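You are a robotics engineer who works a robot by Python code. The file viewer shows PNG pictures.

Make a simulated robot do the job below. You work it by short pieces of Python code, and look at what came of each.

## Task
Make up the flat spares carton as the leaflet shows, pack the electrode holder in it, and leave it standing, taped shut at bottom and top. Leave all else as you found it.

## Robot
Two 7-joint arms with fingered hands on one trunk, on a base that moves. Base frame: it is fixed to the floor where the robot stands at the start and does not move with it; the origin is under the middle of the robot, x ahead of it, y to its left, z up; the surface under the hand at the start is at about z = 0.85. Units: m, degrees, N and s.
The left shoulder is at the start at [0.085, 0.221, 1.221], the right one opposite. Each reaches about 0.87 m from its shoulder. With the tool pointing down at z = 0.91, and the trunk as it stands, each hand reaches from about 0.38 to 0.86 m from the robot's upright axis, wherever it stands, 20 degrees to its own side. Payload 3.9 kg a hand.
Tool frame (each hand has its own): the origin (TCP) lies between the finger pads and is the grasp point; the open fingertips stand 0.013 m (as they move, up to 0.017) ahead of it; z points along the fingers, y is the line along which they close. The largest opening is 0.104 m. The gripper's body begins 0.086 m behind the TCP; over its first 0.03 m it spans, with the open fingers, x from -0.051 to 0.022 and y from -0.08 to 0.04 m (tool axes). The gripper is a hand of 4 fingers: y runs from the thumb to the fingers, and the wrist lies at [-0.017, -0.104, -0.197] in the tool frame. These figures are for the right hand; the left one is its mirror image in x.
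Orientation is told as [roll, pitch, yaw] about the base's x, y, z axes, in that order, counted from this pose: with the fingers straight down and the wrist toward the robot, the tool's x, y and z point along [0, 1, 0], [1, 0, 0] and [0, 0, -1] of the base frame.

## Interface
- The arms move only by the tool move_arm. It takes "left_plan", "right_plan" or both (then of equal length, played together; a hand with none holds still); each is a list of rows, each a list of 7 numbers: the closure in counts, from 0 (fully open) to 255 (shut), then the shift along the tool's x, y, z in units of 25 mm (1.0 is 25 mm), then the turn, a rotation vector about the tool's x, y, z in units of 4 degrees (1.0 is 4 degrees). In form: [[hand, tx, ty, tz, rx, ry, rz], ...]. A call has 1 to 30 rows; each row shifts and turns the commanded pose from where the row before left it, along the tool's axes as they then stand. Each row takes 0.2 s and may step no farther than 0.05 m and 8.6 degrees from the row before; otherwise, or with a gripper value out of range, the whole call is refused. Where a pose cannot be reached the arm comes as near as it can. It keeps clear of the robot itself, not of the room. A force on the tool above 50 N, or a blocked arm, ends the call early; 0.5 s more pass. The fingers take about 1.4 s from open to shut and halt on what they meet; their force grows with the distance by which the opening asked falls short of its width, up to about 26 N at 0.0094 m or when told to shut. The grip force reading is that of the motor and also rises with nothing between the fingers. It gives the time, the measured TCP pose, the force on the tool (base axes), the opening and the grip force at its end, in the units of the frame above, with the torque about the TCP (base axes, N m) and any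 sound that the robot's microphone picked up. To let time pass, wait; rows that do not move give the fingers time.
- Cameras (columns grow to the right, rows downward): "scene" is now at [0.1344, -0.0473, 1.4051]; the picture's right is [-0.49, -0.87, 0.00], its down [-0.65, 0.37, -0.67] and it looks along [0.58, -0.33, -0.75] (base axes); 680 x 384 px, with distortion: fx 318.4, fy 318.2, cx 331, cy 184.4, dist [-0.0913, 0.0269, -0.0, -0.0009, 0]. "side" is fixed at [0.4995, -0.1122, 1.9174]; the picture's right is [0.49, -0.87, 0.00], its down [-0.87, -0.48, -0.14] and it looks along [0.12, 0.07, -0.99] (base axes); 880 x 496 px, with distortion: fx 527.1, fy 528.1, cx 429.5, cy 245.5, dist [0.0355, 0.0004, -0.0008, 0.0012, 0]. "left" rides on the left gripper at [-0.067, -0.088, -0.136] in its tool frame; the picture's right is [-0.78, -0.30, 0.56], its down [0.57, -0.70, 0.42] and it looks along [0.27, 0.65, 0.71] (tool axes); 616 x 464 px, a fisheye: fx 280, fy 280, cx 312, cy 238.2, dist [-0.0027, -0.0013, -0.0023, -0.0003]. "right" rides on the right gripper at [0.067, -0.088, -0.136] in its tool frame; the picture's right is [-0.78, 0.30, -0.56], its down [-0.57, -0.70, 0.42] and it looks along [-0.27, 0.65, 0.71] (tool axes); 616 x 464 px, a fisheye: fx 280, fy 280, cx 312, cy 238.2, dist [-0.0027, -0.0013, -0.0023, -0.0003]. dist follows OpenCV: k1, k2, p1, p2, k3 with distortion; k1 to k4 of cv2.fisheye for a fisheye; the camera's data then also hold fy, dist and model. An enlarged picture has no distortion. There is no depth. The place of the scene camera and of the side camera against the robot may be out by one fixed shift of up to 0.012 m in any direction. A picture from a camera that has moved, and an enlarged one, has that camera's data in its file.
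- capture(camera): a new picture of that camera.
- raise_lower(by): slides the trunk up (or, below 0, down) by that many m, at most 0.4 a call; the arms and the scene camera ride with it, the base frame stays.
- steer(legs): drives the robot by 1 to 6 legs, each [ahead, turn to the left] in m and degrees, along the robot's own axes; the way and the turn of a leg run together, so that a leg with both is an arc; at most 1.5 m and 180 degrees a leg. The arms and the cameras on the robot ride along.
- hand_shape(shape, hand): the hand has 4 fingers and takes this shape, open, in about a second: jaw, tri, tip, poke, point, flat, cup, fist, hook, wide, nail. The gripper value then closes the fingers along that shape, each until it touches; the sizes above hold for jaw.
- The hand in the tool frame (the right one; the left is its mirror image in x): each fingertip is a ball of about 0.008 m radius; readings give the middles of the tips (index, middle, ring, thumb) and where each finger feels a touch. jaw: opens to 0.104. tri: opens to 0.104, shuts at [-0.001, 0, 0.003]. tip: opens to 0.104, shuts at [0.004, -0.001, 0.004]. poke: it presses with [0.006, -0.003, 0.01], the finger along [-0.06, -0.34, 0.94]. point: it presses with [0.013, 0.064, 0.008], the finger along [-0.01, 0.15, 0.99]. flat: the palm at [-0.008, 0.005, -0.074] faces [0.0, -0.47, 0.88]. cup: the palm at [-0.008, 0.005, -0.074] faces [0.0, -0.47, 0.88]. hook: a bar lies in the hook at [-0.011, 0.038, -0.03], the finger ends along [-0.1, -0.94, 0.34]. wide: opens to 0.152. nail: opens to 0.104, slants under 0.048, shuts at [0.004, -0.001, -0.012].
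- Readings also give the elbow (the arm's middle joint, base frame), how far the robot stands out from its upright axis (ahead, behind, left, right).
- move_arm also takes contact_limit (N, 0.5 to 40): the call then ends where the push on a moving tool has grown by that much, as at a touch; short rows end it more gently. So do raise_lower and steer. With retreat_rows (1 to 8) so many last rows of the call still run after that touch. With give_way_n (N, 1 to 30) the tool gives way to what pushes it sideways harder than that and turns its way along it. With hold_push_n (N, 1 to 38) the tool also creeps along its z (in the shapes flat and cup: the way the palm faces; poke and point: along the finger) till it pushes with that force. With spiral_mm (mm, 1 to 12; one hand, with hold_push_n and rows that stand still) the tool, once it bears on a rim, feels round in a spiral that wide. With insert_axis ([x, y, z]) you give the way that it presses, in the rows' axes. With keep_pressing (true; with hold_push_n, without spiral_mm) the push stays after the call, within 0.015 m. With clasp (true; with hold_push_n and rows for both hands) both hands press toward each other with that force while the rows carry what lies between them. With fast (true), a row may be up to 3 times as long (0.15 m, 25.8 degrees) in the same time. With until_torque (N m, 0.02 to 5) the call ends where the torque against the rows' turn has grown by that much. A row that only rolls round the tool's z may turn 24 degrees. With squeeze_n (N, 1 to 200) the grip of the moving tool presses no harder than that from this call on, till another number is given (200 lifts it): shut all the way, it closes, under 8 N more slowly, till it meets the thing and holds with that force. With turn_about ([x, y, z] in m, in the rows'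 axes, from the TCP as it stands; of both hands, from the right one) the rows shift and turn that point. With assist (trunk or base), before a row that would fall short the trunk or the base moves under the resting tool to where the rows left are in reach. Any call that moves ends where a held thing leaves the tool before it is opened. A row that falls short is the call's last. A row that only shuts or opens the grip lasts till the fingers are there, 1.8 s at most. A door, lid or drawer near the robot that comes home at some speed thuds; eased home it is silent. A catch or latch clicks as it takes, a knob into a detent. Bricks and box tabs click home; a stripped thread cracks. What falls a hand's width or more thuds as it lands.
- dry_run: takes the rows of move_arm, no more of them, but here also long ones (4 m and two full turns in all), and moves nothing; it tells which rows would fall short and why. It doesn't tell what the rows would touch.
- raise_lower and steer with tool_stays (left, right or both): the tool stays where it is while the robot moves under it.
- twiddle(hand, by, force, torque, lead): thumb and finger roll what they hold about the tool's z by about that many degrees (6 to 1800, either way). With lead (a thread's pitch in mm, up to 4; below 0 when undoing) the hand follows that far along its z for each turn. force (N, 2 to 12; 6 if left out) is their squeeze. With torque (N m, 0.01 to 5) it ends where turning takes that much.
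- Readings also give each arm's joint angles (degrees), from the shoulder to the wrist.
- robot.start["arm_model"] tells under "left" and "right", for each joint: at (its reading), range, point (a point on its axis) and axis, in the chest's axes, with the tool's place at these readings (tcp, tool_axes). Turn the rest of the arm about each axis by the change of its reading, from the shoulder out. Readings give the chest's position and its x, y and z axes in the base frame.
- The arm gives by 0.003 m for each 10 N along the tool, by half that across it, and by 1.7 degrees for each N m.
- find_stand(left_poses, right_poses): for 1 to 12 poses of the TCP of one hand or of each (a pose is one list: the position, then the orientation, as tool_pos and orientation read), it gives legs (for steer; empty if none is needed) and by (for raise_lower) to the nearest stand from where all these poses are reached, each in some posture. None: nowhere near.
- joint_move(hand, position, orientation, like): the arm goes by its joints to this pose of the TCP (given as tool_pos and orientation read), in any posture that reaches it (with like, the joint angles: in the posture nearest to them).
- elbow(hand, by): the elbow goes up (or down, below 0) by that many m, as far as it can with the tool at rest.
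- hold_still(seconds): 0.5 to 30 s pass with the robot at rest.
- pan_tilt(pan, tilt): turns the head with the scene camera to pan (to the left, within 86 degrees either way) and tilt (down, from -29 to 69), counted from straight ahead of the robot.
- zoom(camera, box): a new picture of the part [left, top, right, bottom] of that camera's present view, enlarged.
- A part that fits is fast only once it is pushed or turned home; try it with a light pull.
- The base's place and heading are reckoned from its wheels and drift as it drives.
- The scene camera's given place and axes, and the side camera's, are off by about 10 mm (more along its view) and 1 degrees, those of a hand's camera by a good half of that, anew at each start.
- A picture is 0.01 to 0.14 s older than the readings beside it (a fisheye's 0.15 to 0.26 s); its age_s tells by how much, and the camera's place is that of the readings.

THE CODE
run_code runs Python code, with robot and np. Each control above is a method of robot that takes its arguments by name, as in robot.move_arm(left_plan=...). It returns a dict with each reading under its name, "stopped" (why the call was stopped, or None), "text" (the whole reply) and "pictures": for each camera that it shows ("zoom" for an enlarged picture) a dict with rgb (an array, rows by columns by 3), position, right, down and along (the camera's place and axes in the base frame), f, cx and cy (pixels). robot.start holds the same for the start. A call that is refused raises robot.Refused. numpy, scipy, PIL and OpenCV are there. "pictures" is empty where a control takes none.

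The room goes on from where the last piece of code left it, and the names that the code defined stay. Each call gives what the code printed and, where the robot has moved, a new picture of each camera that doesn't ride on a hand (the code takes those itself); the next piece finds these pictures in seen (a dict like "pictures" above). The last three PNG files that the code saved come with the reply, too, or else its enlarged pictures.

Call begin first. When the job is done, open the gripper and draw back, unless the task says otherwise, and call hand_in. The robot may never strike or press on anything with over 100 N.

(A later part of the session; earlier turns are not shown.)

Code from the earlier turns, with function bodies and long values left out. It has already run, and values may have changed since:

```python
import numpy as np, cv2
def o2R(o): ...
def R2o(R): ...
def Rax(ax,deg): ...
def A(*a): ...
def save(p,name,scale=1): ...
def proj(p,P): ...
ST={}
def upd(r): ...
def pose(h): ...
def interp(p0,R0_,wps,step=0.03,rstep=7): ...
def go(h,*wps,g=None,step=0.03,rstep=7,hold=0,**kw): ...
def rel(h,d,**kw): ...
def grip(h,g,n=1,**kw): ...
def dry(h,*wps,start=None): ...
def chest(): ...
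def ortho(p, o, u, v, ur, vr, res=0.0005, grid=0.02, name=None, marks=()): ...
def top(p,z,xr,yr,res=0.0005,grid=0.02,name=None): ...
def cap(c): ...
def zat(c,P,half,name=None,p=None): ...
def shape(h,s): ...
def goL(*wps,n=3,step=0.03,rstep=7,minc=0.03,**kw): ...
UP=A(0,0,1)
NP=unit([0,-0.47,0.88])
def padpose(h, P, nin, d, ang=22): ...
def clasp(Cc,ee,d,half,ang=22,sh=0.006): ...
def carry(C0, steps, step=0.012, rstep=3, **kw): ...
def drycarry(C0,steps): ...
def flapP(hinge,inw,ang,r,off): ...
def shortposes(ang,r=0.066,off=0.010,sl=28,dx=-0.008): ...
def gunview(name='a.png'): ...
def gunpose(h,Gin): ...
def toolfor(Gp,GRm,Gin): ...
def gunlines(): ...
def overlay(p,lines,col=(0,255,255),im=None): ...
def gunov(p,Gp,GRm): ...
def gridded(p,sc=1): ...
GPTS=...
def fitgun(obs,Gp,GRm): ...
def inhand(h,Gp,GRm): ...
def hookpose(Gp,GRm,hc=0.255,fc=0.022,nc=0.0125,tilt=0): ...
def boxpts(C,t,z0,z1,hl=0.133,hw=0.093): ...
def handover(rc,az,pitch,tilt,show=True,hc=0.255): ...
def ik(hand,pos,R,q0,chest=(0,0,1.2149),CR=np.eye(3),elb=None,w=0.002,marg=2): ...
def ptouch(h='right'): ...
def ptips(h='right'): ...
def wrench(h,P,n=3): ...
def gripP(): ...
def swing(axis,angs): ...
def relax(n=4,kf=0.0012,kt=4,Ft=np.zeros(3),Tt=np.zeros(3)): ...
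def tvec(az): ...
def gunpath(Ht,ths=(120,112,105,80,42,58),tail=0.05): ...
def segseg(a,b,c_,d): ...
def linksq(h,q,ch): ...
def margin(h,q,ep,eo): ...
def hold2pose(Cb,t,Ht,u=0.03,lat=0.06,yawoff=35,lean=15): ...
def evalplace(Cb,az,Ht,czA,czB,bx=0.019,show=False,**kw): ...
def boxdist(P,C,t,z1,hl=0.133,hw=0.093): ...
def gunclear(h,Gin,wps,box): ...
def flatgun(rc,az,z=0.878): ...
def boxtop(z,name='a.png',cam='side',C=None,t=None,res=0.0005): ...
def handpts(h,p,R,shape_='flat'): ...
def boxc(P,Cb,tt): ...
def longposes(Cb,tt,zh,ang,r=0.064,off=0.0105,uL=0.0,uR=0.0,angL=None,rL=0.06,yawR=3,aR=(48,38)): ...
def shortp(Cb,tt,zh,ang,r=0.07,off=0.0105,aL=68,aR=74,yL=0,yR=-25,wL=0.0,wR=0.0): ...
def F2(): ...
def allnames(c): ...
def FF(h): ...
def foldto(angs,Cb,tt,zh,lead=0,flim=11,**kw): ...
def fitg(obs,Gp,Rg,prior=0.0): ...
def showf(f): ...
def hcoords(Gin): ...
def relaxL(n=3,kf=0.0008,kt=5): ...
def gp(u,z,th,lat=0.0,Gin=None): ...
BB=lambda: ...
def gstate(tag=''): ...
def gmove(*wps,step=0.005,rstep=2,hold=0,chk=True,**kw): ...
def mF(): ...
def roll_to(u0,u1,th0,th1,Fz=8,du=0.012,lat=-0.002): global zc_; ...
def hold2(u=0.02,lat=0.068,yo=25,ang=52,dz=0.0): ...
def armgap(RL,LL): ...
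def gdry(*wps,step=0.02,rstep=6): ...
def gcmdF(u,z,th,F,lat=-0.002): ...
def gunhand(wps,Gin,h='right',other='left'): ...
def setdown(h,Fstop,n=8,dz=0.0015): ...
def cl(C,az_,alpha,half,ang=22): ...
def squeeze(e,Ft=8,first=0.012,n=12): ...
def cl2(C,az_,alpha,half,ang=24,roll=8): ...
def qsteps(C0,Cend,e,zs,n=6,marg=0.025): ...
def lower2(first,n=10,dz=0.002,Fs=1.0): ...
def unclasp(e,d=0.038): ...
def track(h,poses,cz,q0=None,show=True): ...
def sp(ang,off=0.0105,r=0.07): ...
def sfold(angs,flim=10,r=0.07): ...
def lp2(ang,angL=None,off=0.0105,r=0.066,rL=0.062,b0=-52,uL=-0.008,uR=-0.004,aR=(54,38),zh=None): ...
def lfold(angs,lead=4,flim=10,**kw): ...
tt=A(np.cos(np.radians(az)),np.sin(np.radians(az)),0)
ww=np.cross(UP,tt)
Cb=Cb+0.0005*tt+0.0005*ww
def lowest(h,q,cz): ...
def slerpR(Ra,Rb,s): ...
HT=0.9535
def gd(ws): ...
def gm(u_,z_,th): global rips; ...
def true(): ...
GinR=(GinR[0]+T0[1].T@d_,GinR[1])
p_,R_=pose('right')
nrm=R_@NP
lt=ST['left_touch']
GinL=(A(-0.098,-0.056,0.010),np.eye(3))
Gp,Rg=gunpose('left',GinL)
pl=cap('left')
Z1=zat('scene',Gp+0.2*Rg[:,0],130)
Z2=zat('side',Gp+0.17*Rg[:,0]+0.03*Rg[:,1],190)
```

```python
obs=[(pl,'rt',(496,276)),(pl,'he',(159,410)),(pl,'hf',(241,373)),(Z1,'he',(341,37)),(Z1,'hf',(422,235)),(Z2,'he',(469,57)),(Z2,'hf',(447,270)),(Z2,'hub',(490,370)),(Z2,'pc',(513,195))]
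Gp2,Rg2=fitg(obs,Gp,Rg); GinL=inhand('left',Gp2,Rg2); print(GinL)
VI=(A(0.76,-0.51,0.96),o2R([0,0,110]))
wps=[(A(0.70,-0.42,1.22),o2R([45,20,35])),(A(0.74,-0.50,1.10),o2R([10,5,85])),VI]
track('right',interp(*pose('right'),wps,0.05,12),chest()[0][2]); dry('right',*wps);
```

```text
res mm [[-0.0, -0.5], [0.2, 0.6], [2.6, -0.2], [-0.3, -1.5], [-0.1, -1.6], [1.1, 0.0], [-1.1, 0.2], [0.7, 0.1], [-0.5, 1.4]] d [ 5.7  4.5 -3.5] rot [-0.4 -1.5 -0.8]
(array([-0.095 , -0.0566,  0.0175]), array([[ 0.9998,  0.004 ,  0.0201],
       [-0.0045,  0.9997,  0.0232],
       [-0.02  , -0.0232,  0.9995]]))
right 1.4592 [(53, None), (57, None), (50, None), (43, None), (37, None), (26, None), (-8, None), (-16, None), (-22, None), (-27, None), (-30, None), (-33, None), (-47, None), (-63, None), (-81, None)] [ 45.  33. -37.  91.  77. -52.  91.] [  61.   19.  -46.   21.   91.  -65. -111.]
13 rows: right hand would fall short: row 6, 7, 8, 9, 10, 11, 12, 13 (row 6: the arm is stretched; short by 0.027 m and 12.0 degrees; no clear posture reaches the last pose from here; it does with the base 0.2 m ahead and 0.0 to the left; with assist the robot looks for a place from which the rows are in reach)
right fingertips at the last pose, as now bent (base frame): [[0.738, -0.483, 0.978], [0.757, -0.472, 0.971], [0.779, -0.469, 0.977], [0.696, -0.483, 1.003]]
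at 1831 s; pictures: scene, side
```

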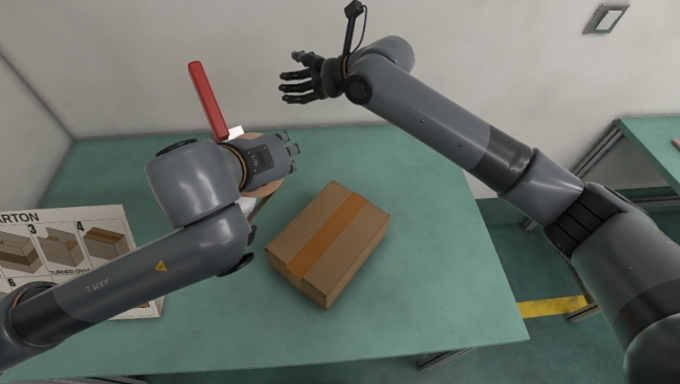

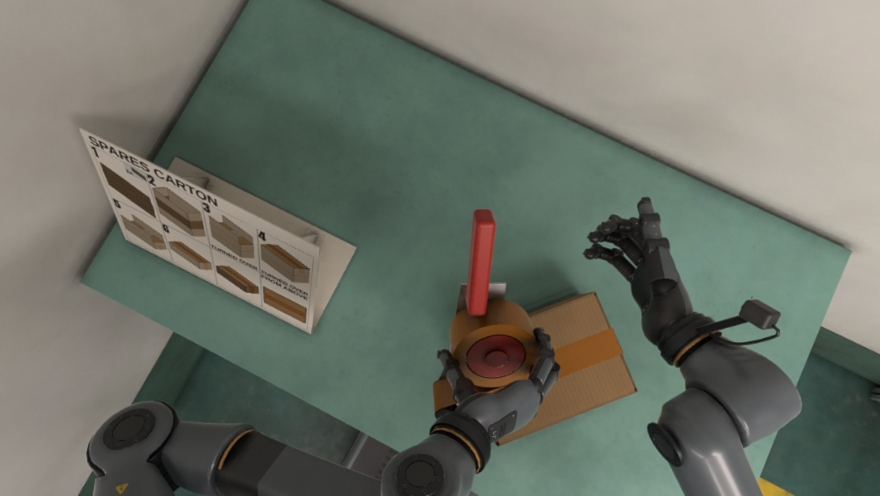

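```python
for VI in ((A(0.70,-0.61,0.97),o2R([0,0,55])),(A(0.69,-0.58,0.98),o2R([0,0,60])),(A(0.68,-0.60,0.97),o2R([10,5,60]))):
    wps=[(A(0.66,-0.42,1.22),o2R([45,20,25])),(A(0.68,-0.55,1.10),o2R([10,5,50])),VI]
    track('right',interp(*pose('right'),wps,0.05,12),chest()[0][2])
    c=VI[0]+VI[1]@A(0.067,-0.088,-0.136); print(boxc(c,Cb,tt).round(3))
VI=(A(0.69,-0.59,0.975),o2R([0,0,58])); wps[-1]=VI
r=dry('right',*wps)
if 'every row' in r['text']:
    go('right',*wps,step=0.025)
    pr=cap('right'); Zr=zat('right',Cb*A(1,1,0)-0.133*tt+0.90*UP,100,p=pr); save(pr['rgb'],'r.png'); save(Zr['rgb'],'zr.png')
    ortho(Zr,Cb*A(1,1,0)-0.1335*tt,-ww,UP,(-0.11,0.11),(0.83,0.98),0.0003,0.01,'wall.png')
```

```text
right 1.4592 [(50, None), (54, None), (55, None), (50, None), (46, None), (43, None), (44, None), (45, None), (46, None), (48, None), (50, None), (52, None), (44, None), (-3, None)] [ 44.  33. -36.  94.  73. -52.  95.] [ 53.  27. -34.  21.  91. -56. -77.]
[[-0.245  0.192  1.106]]
right 1.4592 [(50, None), (54, None), (55, None), (50, None), (46, None), (43, None), (44, None), (45, None), (46, None), (48, None), (50, None), (52, None), (50, None), (35, None)] [ 44.  33. -36.  94.  73. -52.  95.] [ 46.  29. -28.  37.  81. -60. -70.]
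[[-0.227  0.18   1.116]]
right 1.4592 [(50, None), (54, None), (55, None), (50, None), (46, None), (43, None), (44, None), (45, None), (46, None), (48, None), (50, None), (49, None), (28, None), (-16, None)] [ 44.  33. -36.  94.  73. -52.  95.] [ 55.  27. -38.  21.  91. -64. -72.]
[[-0.254  0.185  1.123]]
12 rows: every row is in reach
right fingertips at the last pose, as now bent (base frame): [[0.699, -0.558, 0.993], [0.719, -0.565, 0.987], [0.735, -0.581, 0.993], [0.673, -0.524, 1.018]]
t=1835.9 stopped=None
 right p=[0.6908, -0.5913, 0.9758] o=[0.1, 0.2, 58.5] F=[-0.7, -0.6, 0.9] T=[0.0, 0.01, 0.02] gap=0.0395 gf=0.1 q=[49.1, 31.5, -38.6, 33.8, 92.3, -56.5, -71.2] elb=[0.337, -0.6321, 1.3224]
  | left_touch: [[-0.0097, 0.0477, -0.0148], [0.0114, 0.0522, 0.0042], [0.0317, 0.0463, 0.0022], [-0.0007, -0.0539, -0.0124]]
at 1836 s; pictures: scene, side, r.png, zr.png, wall.png
```

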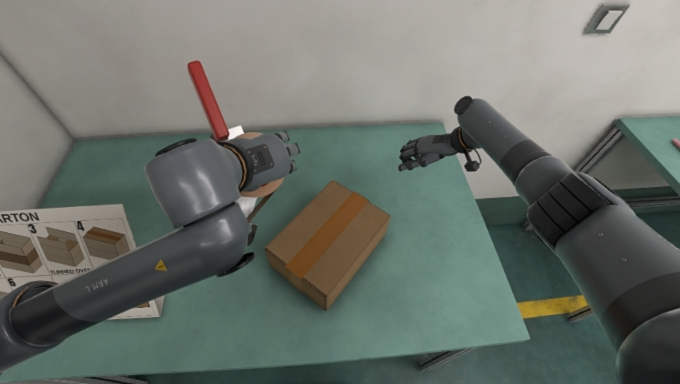

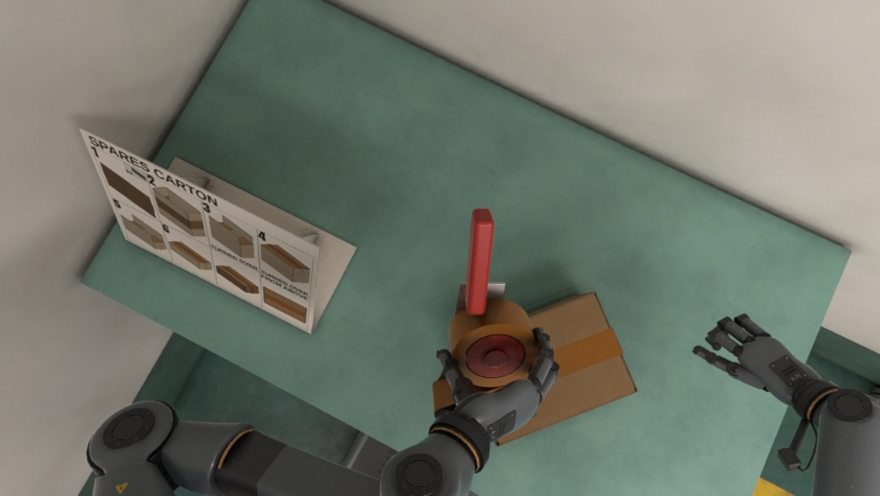

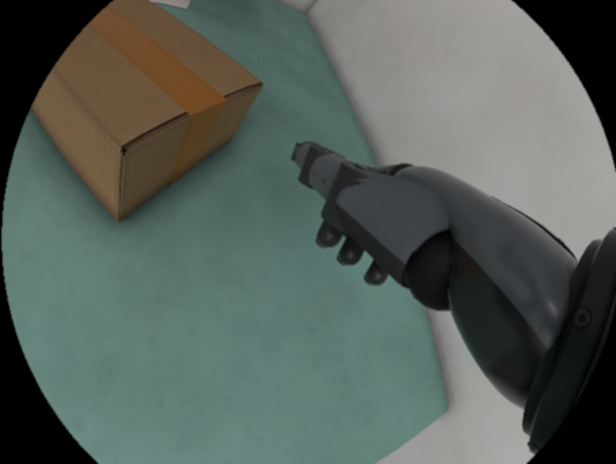

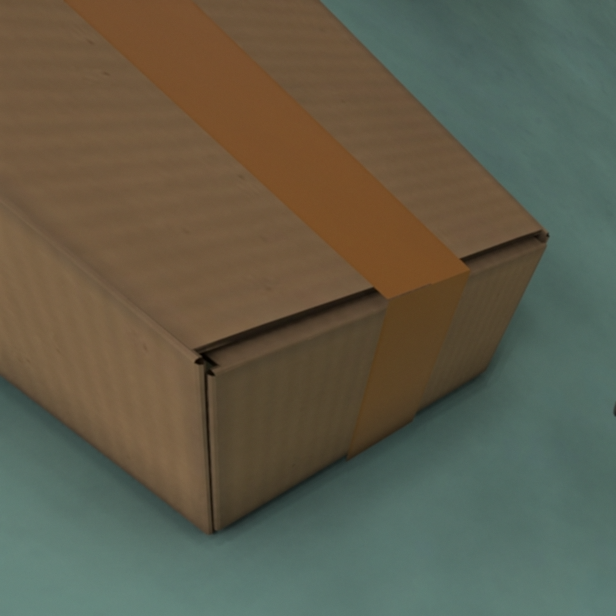

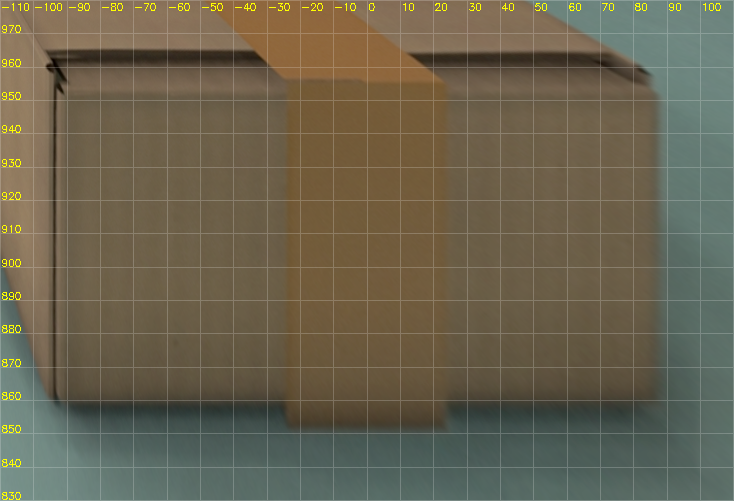

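```python
rel('right',(0,0,0.10),step=0.025)
shape('right','flat')
wl=(pose('left')[0]+A(0.02,0.11,0.04),pose('left')[1])
gunclear('left',GinL,[wl],(Cb,tt,HT)); track('left',interp(*pose('left'),[wl],0.04,10),chest()[0][2])
goL(wl,step=0.015,minc=0.06)
def pushp(w,z=0.905,ang=56): return padpose('right',Cb*A(1,1,0)+w*ww+z*UP,-UP,Rax(UP,2)@(-ww),ang)
wps=[pushp(0.16,1.03),pushp(0.125,0.96),pushp(0.122)]
track('right',interp(*pose('right'),wps+[pushp(0.101-0.21)],0.05,12),chest()[0][2]); dry('right',*wps,pushp(0.101-0.21))
print(boxc(handpts('right',*pushp(0.101)),Cb,tt).round(3))
```

```text
t=1837.2 stopped=None
 right p=[0.6914, -0.5916, 1.0764] o=[0.0, 0.2, 58.4] F=[-0.1, -0.2, 0.6] T=[0.03, -0.02, -0.01] gap=0.0395 gf=0.1 q=[45.4, 47.2, -40.7, 63.4, 91.4, -59.8, -51.1] elb=[0.305, -0.7038, 1.339]
  | left_touch: [[-0.0099, 0.0476, -0.0154], [0.0108, 0.0515, 0.0043], [0.0307, 0.0475, 0.0015], [0.0, -0.0535, -0.0126]]
gun clearance: box 0.186 leaflet 0.154 lowest 1.130
left 1.4583 [(4, np.float64(0.21)), (2, np.float64(0.19)), (2, np.float64(0.16))] [  1.  12. -29. 140.  -3. -86. -42.] [  3.  13. -12. 142.  10. -91. -51.]
t=1842.0 stopped=None
 left p=[0.5166, -0.0973, 1.26] o=[41.7, 4.6, -59.4] F=[0.1, 1.3, -4.7] T=[-0.11, 0.08, 0.0] gap=0.0912 gf=25.8 q=[2.6, 34.3, -15.5, 143.9, 19.6, -82.5, -34.5] elb=[0.1292, 0.0697, 1.2142]
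  | left_touch: [[-0.01, 0.0469, -0.0141], [0.011, 0.052, 0.0035], [0.0307, 0.0474, 0.0024], [-0.0006, -0.0522, -0.0126]]
clear [np.float64(0.308), np.float64(0.273), np.float64(0.238), np.float64(0.284)]
right 1.4575 [(56, None), (49, None), (38, None), (28, None), (19, None), (12, None), (6, None), (12, None), (19, None), (23, None), (28, None), (34, None), (40, None), (48, None), (52, None), (47, None)] [ 38.  54. -41.  81.  85. -59. -39.] [ 49.  24. -77.  76.  54. -62.  13.]
13 rows: every row is in reach
right fingertips at the last pose, as now bent (base frame): [[0.571, -0.243, 0.915], [0.597, -0.256, 0.905], [0.615, -0.277, 0.914], [0.536, -0.248, 0.953]]
[[ 0.027  0.108  0.914]
 [-0.     0.101  0.905]
 [-0.028  0.104  0.914]
 [ 0.052  0.132  0.954]]
at 1842 s; pictures: scene, side
```

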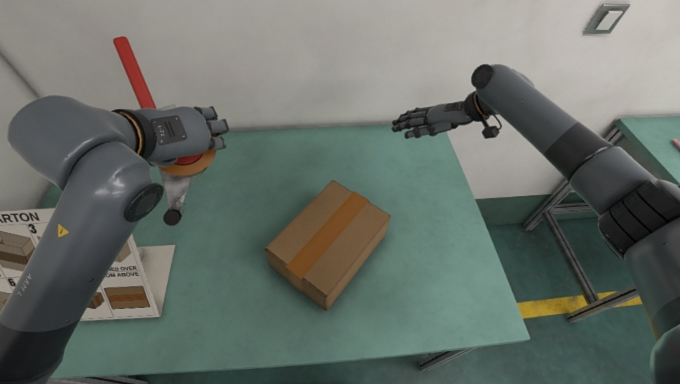

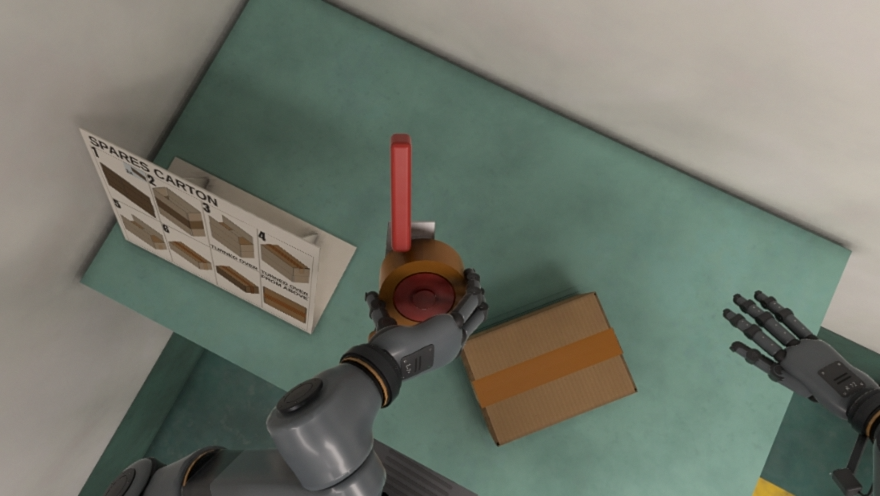

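```python
go('right',wps[0],wps[1],step=0.025)
r=go('right',wps[2],step=0.012,contact_limit=4)
if not r['stopped']:
    for w_ in (0.095,0.06,0.0):
        r=go('right',pushp(w_),step=0.008,contact_limit=12); print(BB()@FF('right'))
        if r['stopped']: break
```

```text
t=1846.3 stopped=None
 right p=[0.3767, -0.5099, 0.9933] o=[0.0, 28.1, 52.5] F=[0.4, -0.2, -1.6] T=[-0.02, 0.02, 0.0] gap=0.0958 gf=0.1 q=[17.3, 63.5, -59.9, 125.5, 42.4, -66.8, 12.5] elb=[0.1745, -0.7785, 1.324]
  | left_touch: [[-0.0099, 0.0469, -0.0149], [0.011, 0.0517, 0.0035], [0.0322, 0.0476, 0.0019], [-0.0014, -0.0544, -0.0133]]
t=1849.0 stopped=None
 right p=[0.3792, -0.5058, 0.9391] o=[0.0, 28.1, 52.5] F=[0.2, -0.5, -0.2] T=[-0.03, 0.0, -0.02] gap=0.0958 gf=0.0 q=[16.3, 57.3, -63.5, 115.6, 37.9, -61.9, 10.7] elb=[0.1742, -0.7597, 1.2917]
  | left_touch: [[-0.0097, 0.0473, -0.0145], [0.011, 0.0521, 0.0044], [0.0307, 0.0466, 0.0017], [-0.0012, -0.0541, -0.0127]]
t=1850.6 stopped=None
 right p=[0.3959, -0.4881, 0.9363] o=[-0.1, 27.5, 52.5] F=[-2.4, -1.7, 1.3] T=[0.02, -0.04, 0.0] gap=0.0958 gf=0.0 q=[18.8, 53.4, -63.8, 112.7, 38.4, -63.2, 10.8] elb=[0.189, -0.7457, 1.2806]
  | left_touch: [[-0.0099, 0.0472, -0.0148], [0.0114, 0.0523, 0.0036], [0.0312, 0.0473, 0.0024], [-0.0012, -0.0542, -0.0133]]
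  | right_touch: [-, [-0.0118, 0.1087, -0.0204], -, -]
[0.7706 2.8383 1.3   ]
t=1852.6 stopped=None
 right p=[0.4198, -0.4576, 0.9388] o=[-0.1, 27.9, 52.2] F=[-1.5, -1.9, 0.2] T=[-0.03, 0.01, -0.04] gap=0.0958 gf=0.1 q=[23.1, 47.2, -64.5, 107.6, 39.4, -66.1, 11.3] elb=[0.2122, -0.7203, 1.2677]
  | left_touch: [[-0.0095, 0.0467, -0.015], [0.0109, 0.052, 0.0046], [0.0314, 0.0471, 0.0016], [-0.0009, -0.0542, -0.0135]]
  | right_touch: [-, [-0.013, 0.1142, -0.0216], -, -]
[-0.0511  2.4202  0.2   ]
t=1855.7 stopped=None
 right p=[0.4567, -0.4122, 0.9363] o=[-0.1, 28.1, 52.7] F=[-0.4, 0.2, 0.8] T=[0.01, -0.01, -0.03] gap=0.0958 gf=0.1 q=[29.3, 37.9, -65.4, 98.2, 41.1, -68.1, 10.6] elb=[0.2485, -0.6753, 1.2578]
  | left_touch: [[-0.0103, 0.0473, -0.0155], [0.0119, 0.0519, 0.004], [0.0313, 0.0473, 0.0025], [-0.0009, -0.0546, -0.0129]]
  | right_touch: [-, [-0.0093, 0.1141, -0.0194], -, -]
[0.4359 0.1001 0.8   ]
at 1856 s; pictures: scene, side
```

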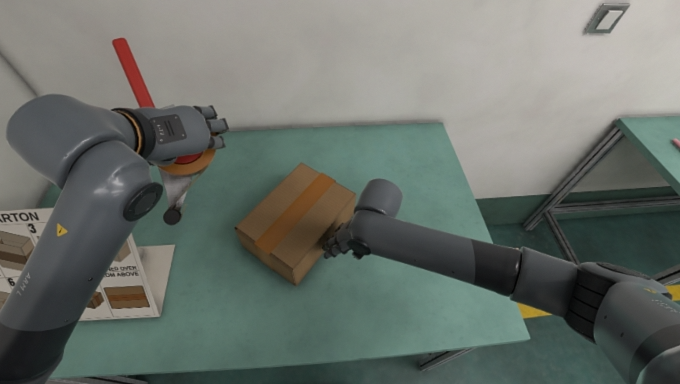

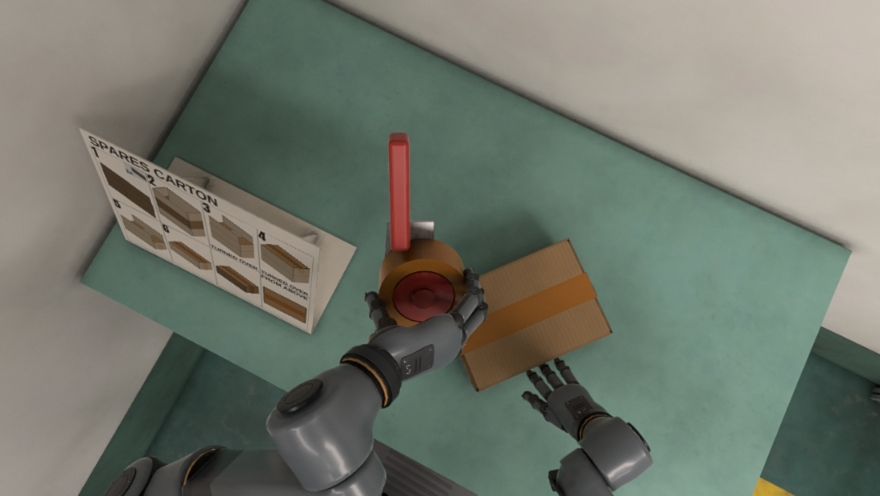

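```python
p_,R_=pushp(-0.125)
r=go('right',(p_-0.015*tt,R_),step=0.008,contact_limit=12)
p_,R_=pose('right')
go('right',(p_+0.03*ww,R_),(p_+0.07*ww+0.10*UP,R_),(A(0.50,-0.62,1.12),o2R([10,10,40])),step=0.025)
Cn=Cb-0.226*ww-0.012*tt
top(cap('side'),HT,(0.25,0.90),(-0.5,0.12),res=0.001,name='top.png')
Gf,Rf=flatgun((0.3966,-0.2963),95); print(Gf)
TF=toolfor(Gf,Rf,GinL); print(TF[0],R2o(TF[1]))
```

```text
t=1861.1 stopped=None
 right p=[0.5476, -0.327, 0.9376] o=[0.3, 27.9, 52.6] F=[-0.5, -1.9, 0.1] T=[-0.1, 0.04, -0.05] gap=0.0958 gf=0.1 q=[44.0, 16.9, -65.4, 67.8, 48.0, -66.4, 4.3] elb=[0.3093, -0.5631, 1.2618]
  | left_touch: [[-0.0102, 0.0473, -0.0147], [0.0107, 0.0521, 0.0042], [0.0313, 0.0467, 0.0019], [-0.0005, -0.054, -0.0124]]
  | right_touch: [-, [-0.0071, 0.1145, -0.019], -, -]
t=1865.2 stopped=None
 right p=[0.5003, -0.6204, 1.1207] o=[9.9, 9.5, 40.3] F=[-0.1, -0.2, 0.0] T=[0.02, 0.02, 0.02] gap=0.0958 gf=0.1 q=[8.9, 75.0, -21.6, 114.4, 85.1, -58.9, -8.5] elb=[0.1477, -0.8079, 1.3806]
  | left_touch: [[-0.0104, 0.0464, -0.0156], [0.0113, 0.0523, 0.0043], [0.0315, 0.0462, 0.002], [-0.0009, -0.0544, -0.013]]
[ 0.3466 -0.4061  0.878 ]
[ 0.3955 -0.3064  0.8922] [-1.1524  1.3272  4.7418]
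at 1865 s; pictures: scene, side, top.png
```

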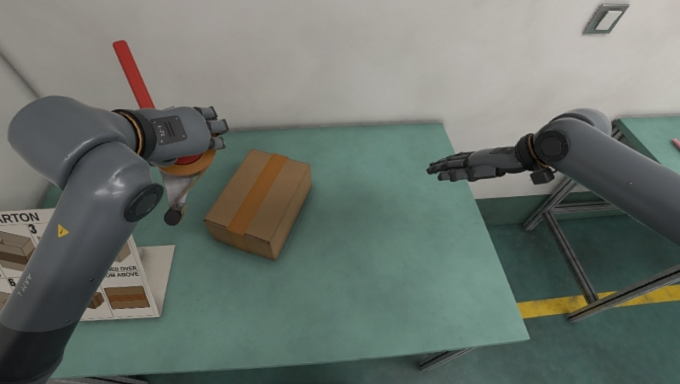

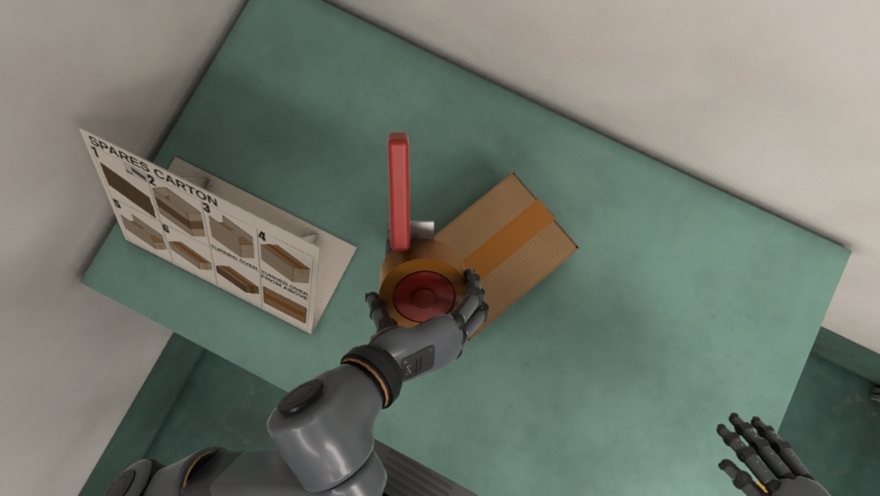

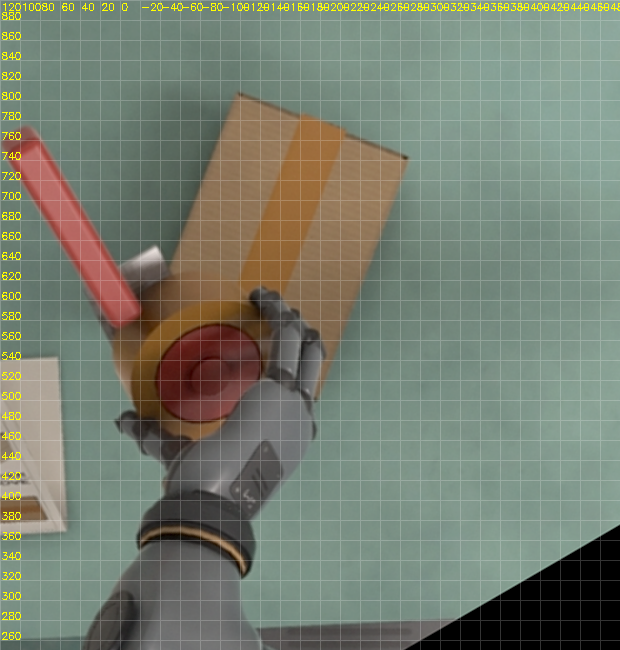

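```python
Cb=A(0.651,-0.156,0); az=159.2; tt=A(np.cos(np.radians(az)),np.sin(np.radians(az)),0); ww=np.cross(UP,tt)
wps=[(A(0.50,-0.21,1.18),slerpR(pose('left')[1],TF[1],0.4)),(A(0.42,-0.29,1.04),slerpR(pose('left')[1],TF[1],0.85)),(TF[0]+0.06*UP,TF[1]),TF]
gunclear('left',GinL,wps[:-1],(Cb,tt,HT))
track('left',interp(*pose('left'),wps,0.04,10),chest()[0][2]); dry('left',*wps);
```

```text
gun clearance: box 0.068 leaflet 0.123 lowest 0.912
left 1.4591 [(4, np.float64(0.18)), (7, np.float64(0.19)), (10, np.float64(0.21)), (14, np.float64(0.23)), (16, np.float64(0.24)), (19, np.float64(0.26)), (22, np.float64(0.27)), (25, np.float64(0.29)), (29, np.float64(0.31)), (33, np.float64(0.31)), (37, np.float64(0.31)), (41, np.float64(0.31)), (42, np.float64(0.31)), (41, np.float64(0.3))] [  2.  16. -20. 140.   4. -87. -37.] [ -1.  18. -64.  91. -29. -63.  82.]
9 rows: every row is in reach
left fingertips at the last pose, as now bent (base frame): [[0.449, -0.314, 0.887], [0.45, -0.291, 0.886], [0.444, -0.268, 0.888], [0.332, -0.311, 0.894]]
at 1865 s; pictures: scene, side
```

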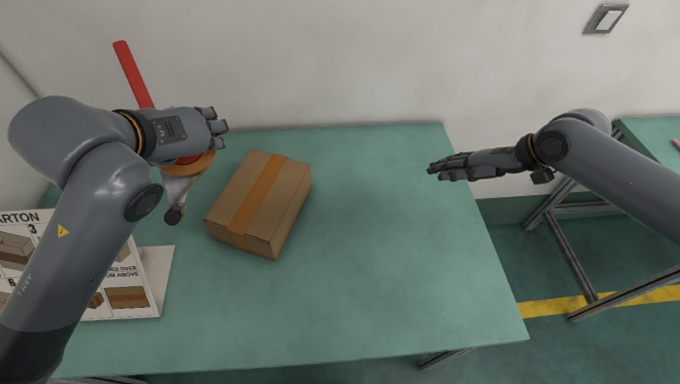

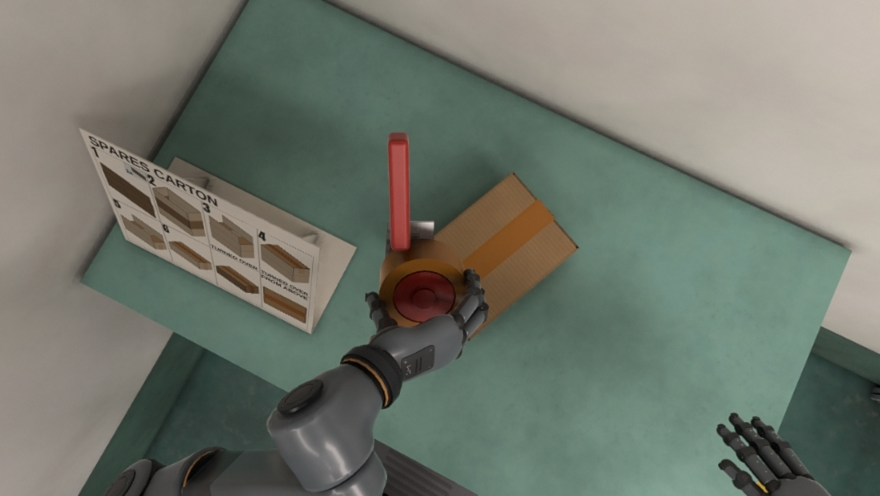

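```python
goL(*wps[:-1],step=0.018,rstep=4,minc=0.05)
Gp,Rg=gunpose('left',GinL)
pl=cap('left'); save(gunov(pl,Gp,Rg),'l.png')
P0=robot.start['pictures']['side']
save(gunov(P0,Gf,Rf),'start.png')
```

```text
t=1874.8 stopped=None
 left p=[0.3963, -0.3064, 0.9518] o=[-1.2, 1.8, 4.6] F=[0.9, -0.5, -4.5] T=[-0.06, -0.02, 0.0] gap=0.0907 gf=25.8 q=[-10.0, 12.1, -55.6, 101.5, -32.4, -67.8, 65.7] elb=[0.0466, -0.0499, 1.1721]
  | left_touch: [[-0.0102, 0.047, -0.0149], [0.0111, 0.0521, 0.0044], [0.0312, 0.0478, 0.0014], [-0.0012, -0.0536, -0.0116]]
clear [np.float64(0.374), np.float64(0.333), np.float64(0.313), np.float64(0.415)]
at 1875 s; pictures: scene, side, l.png, start.png
```

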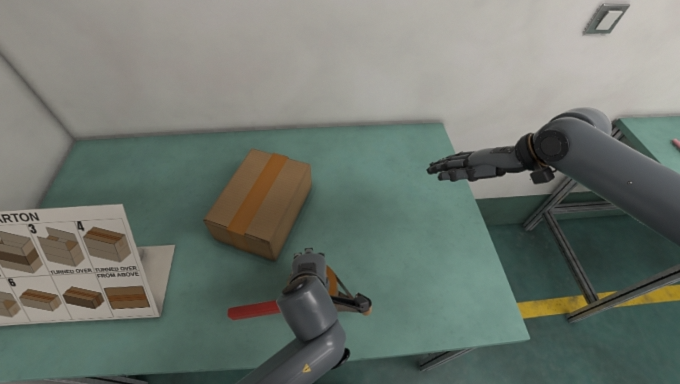

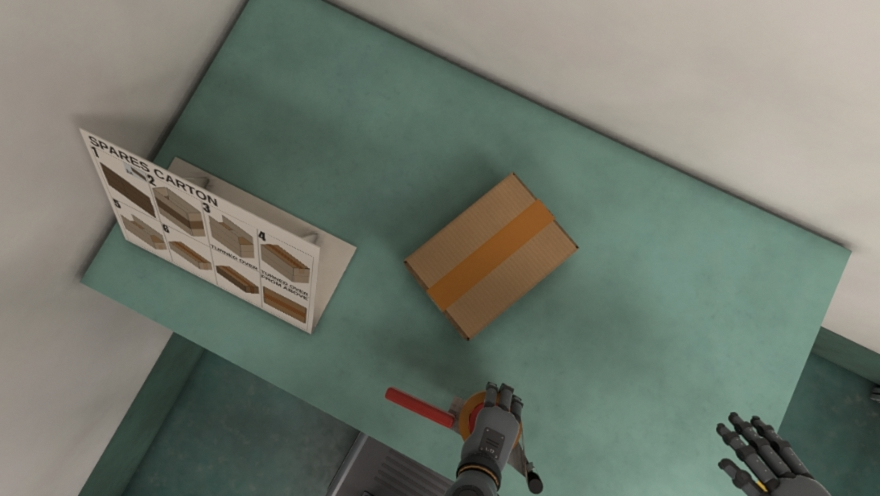

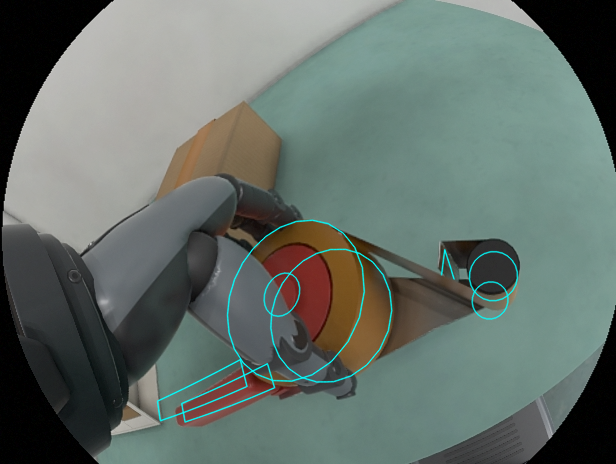

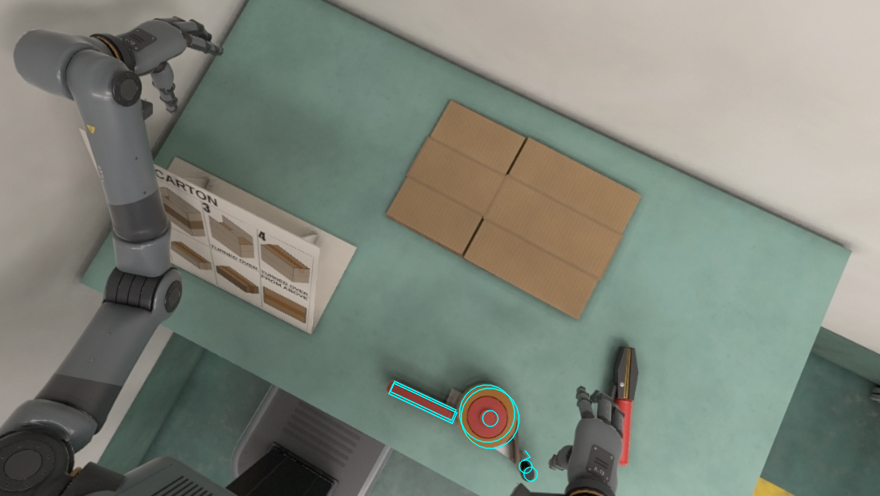

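```python
p_,R_=pose('left')
r=go('left',(TF[0]+0.022*UP,TF[1]),step=0.008,contact_limit=3,hold=2)
for k in range(14):
    upd(robot.hold_still(seconds=0.5)); F=ST['left_mean force']; print(pose('left')[0].round(4),F,ST['left_torque'])
    if F[2]>0.8 or pose('left')[0][2]<0.884: break
    rel('left',(0,0,-0.003 if F[2]<-2 else -0.0015),quiet=True)
Gp,Rg=gunpose('left',GinL)
pl=cap('left'); save(gunov(pl,*flatgun((0.3966,-0.2963),95)),'l.png')
```

```text
t=1877.2 stopped=None
 left p=[0.3943, -0.3068, 0.9117] o=[-1.3, 1.2, 4.5] F=[0.1, 0.1, -3.7] T=[-0.09, -0.04, -0.01] gap=0.091 gf=25.3 q=[-9.6, 11.8, -55.5, 94.0, -34.4, -61.7, 70.2] elb=[0.0537, -0.0554, 1.1701]
  | left_mean force: [0.46, -0.02, -4.1]
  | left_touch: [[-0.0101, 0.0492, 0.003], [0.0111, 0.0521, 0.0045], [0.0313, 0.0472, 0.0017], [-0.0006, -0.0536, -0.0121]]
  | right_mean force: [-0.22, 0.07, -0.19]
[ 0.3946 -0.3069  0.9113] [0.14, -0.36, -3.91] [-0.09, -0.03, 0.0]
[ 0.3944 -0.3062  0.9087] [0.09, -0.28, -4.35] [-0.07, -0.03, 0.01]
[ 0.3962 -0.3056  0.9067] [0.03, 0.19, -4.17] [-0.04, -0.03, 0.02]
[ 0.3947 -0.3062  0.9047] [-0.01, 0.07, -3.78] [-0.1, -0.07, -0.01]
[ 0.3956 -0.3068  0.9024] [-0.07, 0.19, -4.26] [-0.05, -0.02, 0.03]
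[ 0.3964 -0.308   0.898 ] [-0.48, -1.03, -1.53] [0.11, -0.01, 0.06]
[ 0.3963 -0.3085  0.8968] [-0.42, -1.65, -0.43] [0.12, -0.01, 0.06]
[ 0.3953 -0.3085  0.8949] [-0.49, -2.65, -0.22] [0.14, -0.06, 0.03]
[ 0.3939 -0.3074  0.8949] [0.71, -3.11, 1.32] [0.2, 0.0, 0.0]
at 1887 s; pictures: scene, side, l.png
```

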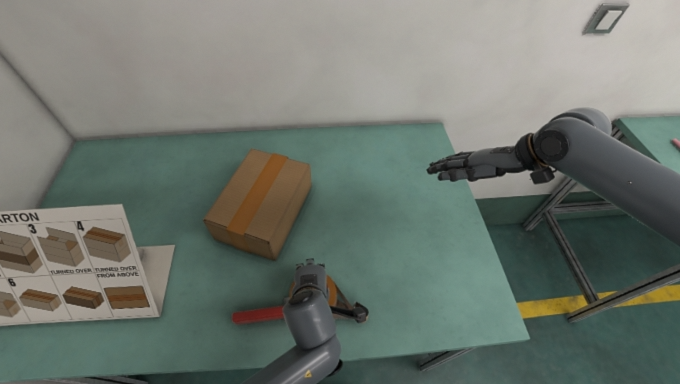

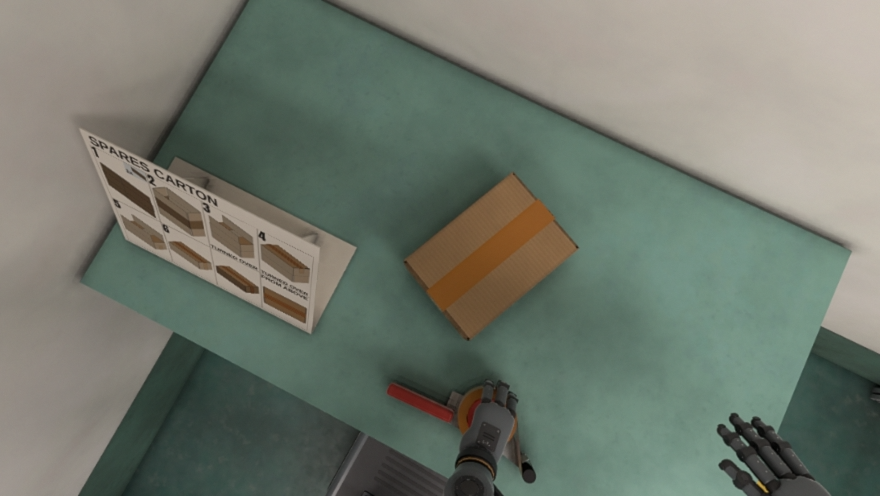

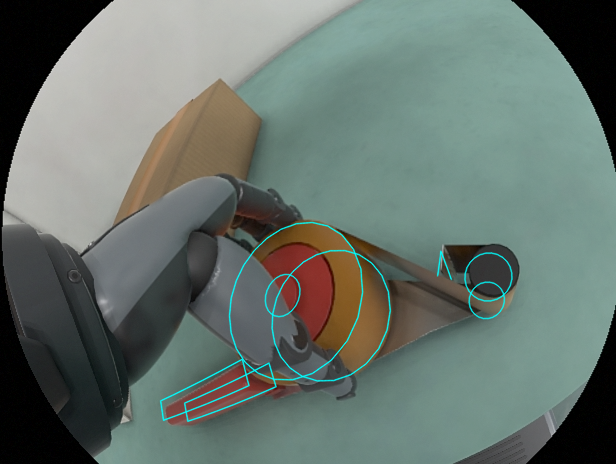

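```python
rel('left',(0,0.001,-0.0015),quiet=True)
grip('left',255,n=3,squeeze_n=4)
grip('left',95,n=2); grip('left',35,n=2)
r=rel('left',(0,0,0.06),step=0.01,contact_limit=3)
if not r['stopped']:
    rel('left',(0.02,0,0.12),step=0.025)
Z=zat('scene',A(0.39,-0.28,0.88),120); save(gunov(Z,*flatgun((0.3966,-0.2963),95)),'z1.png')
```

```text
t=1889.7 stopped=None
 left p=[0.3947, -0.3056, 0.8915] o=[-1.1, 1.1, 4.6] F=[0.3, 0.6, -3.0] T=[-0.01, -0.08, -0.03] gap=0.1031 gf=3.8 q=[-8.5, 11.7, -56.0, 89.5, -35.2, -58.9, 73.3] elb=[0.0584, -0.0562, 1.1714]
  | left_mean force: [0.46, -0.8, -1.45]
  | left_touch: [[-0.0088, 0.0426, -0.0126], [0.0107, 0.0453, 0.0044], -, [0.0, -0.059, -0.016]]
  | right_mean force: [-0.04, -0.17, 0.2]
t=1890.2 stopped=None
 left p=[0.3947, -0.3057, 0.8915] o=[-1.1, 1.1, 4.6] F=[0.9, 0.9, -3.9] T=[0.0, -0.08, -0.04] gap=0.1031 gf=4.1 q=[-8.5, 11.7, -56.0, 89.5, -35.2, -59.0, 73.3] elb=[0.0584, -0.0562, 1.1714]
  | left_mean force: [0.29, 0.37, -3.42]
  | left_touch: [[-0.0086, 0.0424, -0.0132], [0.0112, 0.0461, 0.0041], -, [0.0002, -0.0595, -0.0156]]
  | right_mean force: [0.34, 0.07, 0.05]
t=1892.3 stopped=None
 left p=[0.3945, -0.3065, 0.8912] o=[-1.2, 1.2, 4.6] F=[0.0, -0.1, -0.1] T=[0.02, -0.02, 0.0] gap=0.1331 gf=0.1 q=[-8.4, 11.5, -56.0, 89.3, -35.1, -59.1, 73.2] elb=[0.0584, -0.055, 1.1733]
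  | left_mean force: [0.04, 0.2, -0.64]
  | right_mean force: [-0.14, 0.13, 0.22]
t=1895.2 stopped=None
 left p=[0.394, -0.3065, 0.9517] o=[-1.2, 1.2, 4.6] F=[0.1, 0.5, 1.4] T=[0.0, 0.0, -0.03] gap=0.133 gf=0.1 q=[-10.0, 12.6, -56.0, 101.6, -32.8, -67.7, 66.4] elb=[0.0502, -0.0502, 1.1745]
t=1896.8 stopped=None
 left p=[0.413, -0.3055, 1.0723] o=[-1.2, 1.1, 4.6] F=[0.6, -0.3, -0.7] T=[0.07, 0.02, -0.02] gap=0.133 gf=0.1 q=[-3.9, 11.6, -55.4, 118.5, -26.6, -86.8, 57.2] elb=[0.083, -0.0537, 1.1709]
at 1897 s; pictures: scene, side, z1.png
```

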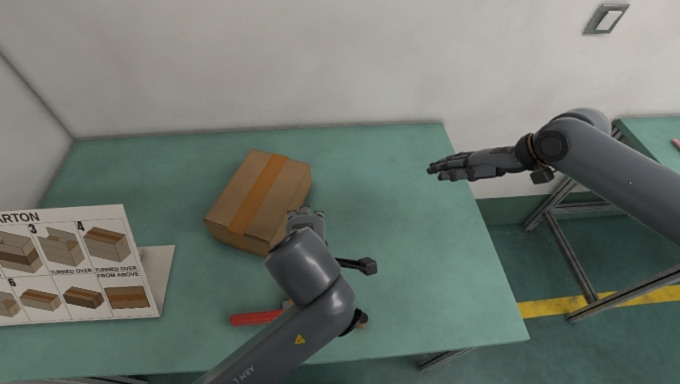

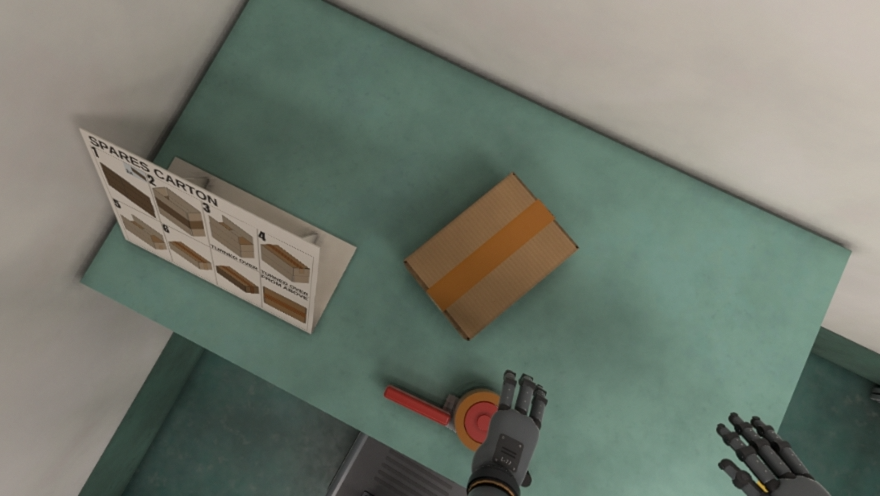

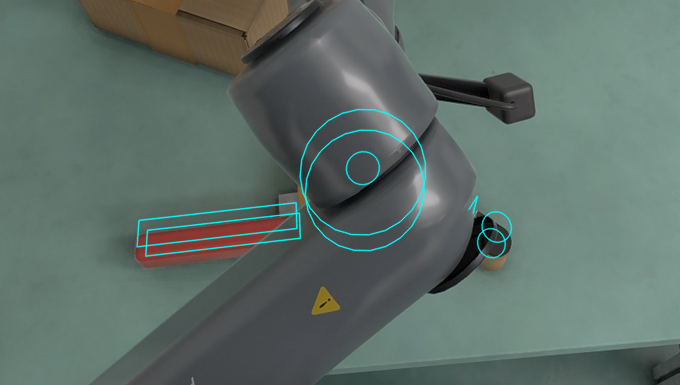

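```python
goL((A(0.42,-0.20,1.12),o2R([0,0,-10])),minc=0.05)
shape('left','jaw')
pl=cap('left')
Zl=zat('left',Cb+0.133*tt+0.90*UP,110,p=pl); save(Zl['rgb'],'zl.png')
goL((A(0.46,0.0,1.33),o2R([-20,-10,-20])),minc=0.06)
shape('right','jaw')
upd(robot.hold_still(seconds=3))
P1=cap('side')
P0=robot.start['pictures']['side']
save(((P0['rgb'].astype(float)+P1['rgb'].astype(float))/2).astype(np.uint8),'blend.png')
Z1=zat('scene',Cb+0.06*tt+0.92*UP,90); save(Z1['rgb'],'z1.png')
```

```text
t=1899.4 stopped=None
 left p=[0.4213, -0.1984, 1.1189] o=[0.5, 0.0, -9.4] F=[0.8, -0.6, -0.2] T=[-0.04, 0.02, -0.01] gap=0.133 gf=0.1 q=[-8.4, 29.2, -39.8, 137.8, -5.5, -81.9, 37.1] elb=[0.0634, 0.037, 1.2004]
clear [np.float64(0.357), np.float64(0.29), np.float64(0.229), np.float64(0.338)]
Traceback (most recent call last):
  File "code297", line 5, in <module>
    goL((A(0.46,0.0,1.33),o2R([-20,-10,-20])),minc=0.06)
    ~~~^^^^^^^^^^^^^^^^^^^^^^^^^^^^^^^^^^^^^^^^^^^^^^^^^
  File "code40", line 11, in goL
    P=interp(*pose('left'),wps,step,rstep); check({'left':P})
                                            ~~~~~^^^^^^^^^^^^
  File "code34", line 11, in check
    if 'every row is in reach' not in r['text']: raise Short(r['text'].split('\n')[0])
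                                                 ^^^^^^^^^^^^^^^^^^^^^^^^^^^^^^^^^^^^^
Short: left hand would fall short: row 4, 5, 6, 7, 8, 9, 10 (row 4: the arm would meet the robot's body; short by 0.023 m and 2.0 degrees; another posture of the arm reaches the last pose; with assist the robot looks for a place from which the rows are in reach)
at 1902 s; pictures: scene, side, zl.png
```

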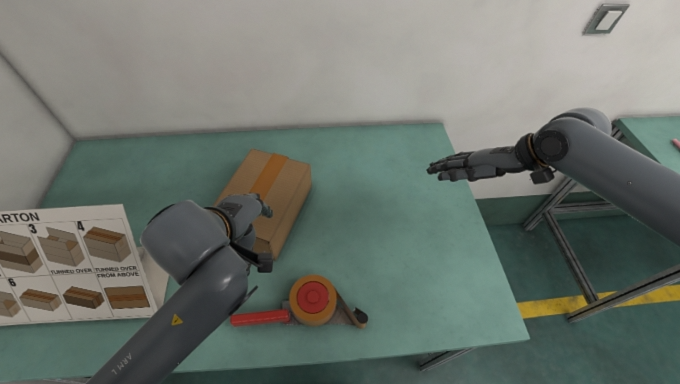

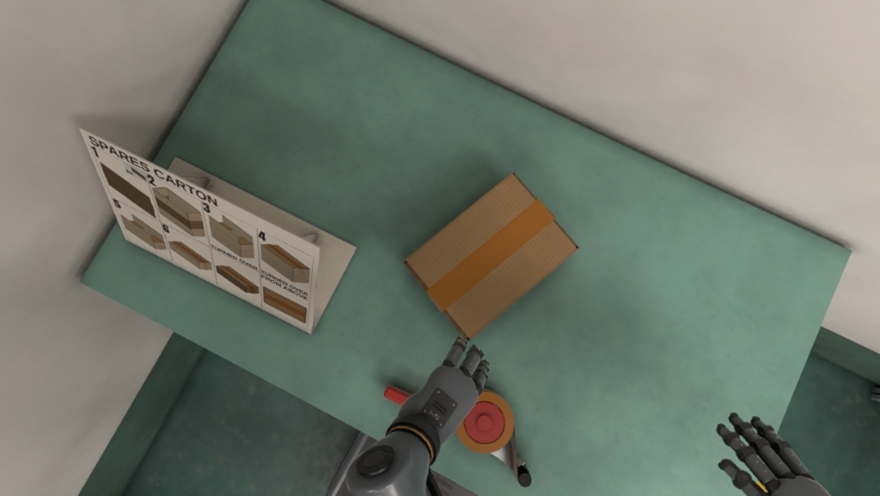

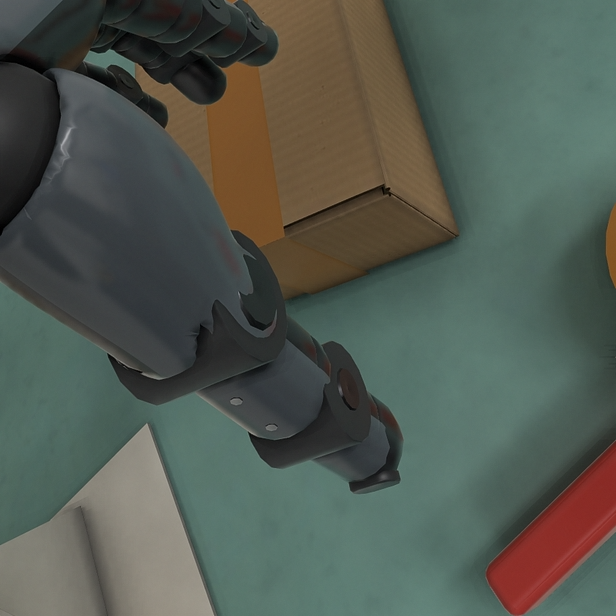

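```python
wps=[(A(0.52,-0.17,1.18),o2R([-5,0,-15])),(A(0.60,0.02,1.32),o2R([-20,0,-20]))]
r=dry('left',*wps)
if 'every row' in r['text']: goL(*wps,minc=0.06)
shape('right','jaw')
r=upd(robot.hold_still(seconds=3)); print(r.get('heard'))
P1=cap('side')
P0=robot.start['pictures']['side']
save(((P0['rgb'].astype(float)+P1['rgb'].astype(float))/2).astype(np.uint8),'blend.png')
Z1=zat('scene',Cb+0.06*tt+0.92*UP,90); save(Z1['rgb'],'z1.png')
ortho(Z1,Cb+0.1335*tt,ww,UP,(-0.11,0.11),(0.83,0.98),0.0003,0.01,'wall.png')
```

```text
7 rows: every row is in reach
left fingertips at the last pose, as now bent (base frame): [[0.654, -0.014, 1.322], [0.662, 0.006, 1.313], [0.671, 0.028, 1.308], [0.546, 0.038, 1.32]]
t=1911.8 stopped=None
 left p=[0.6004, 0.0176, 1.3194] o=[-19.7, -0.1, -20.1] F=[0.1, -1.1, -1.1] T=[-0.03, 0.01, 0.02] gap=0.0974 gf=0.1 q=[29.0, 39.8, 13.4, 102.0, 66.1, -99.6, 5.1] elb=[0.2488, 0.0878, 1.2868]
clear [np.float64(0.239), np.float64(0.227), np.float64(0.245), np.float64(0.322)]
None
at 1918 s; pictures: scene, side, blend.png, z1.png, wall.png
```

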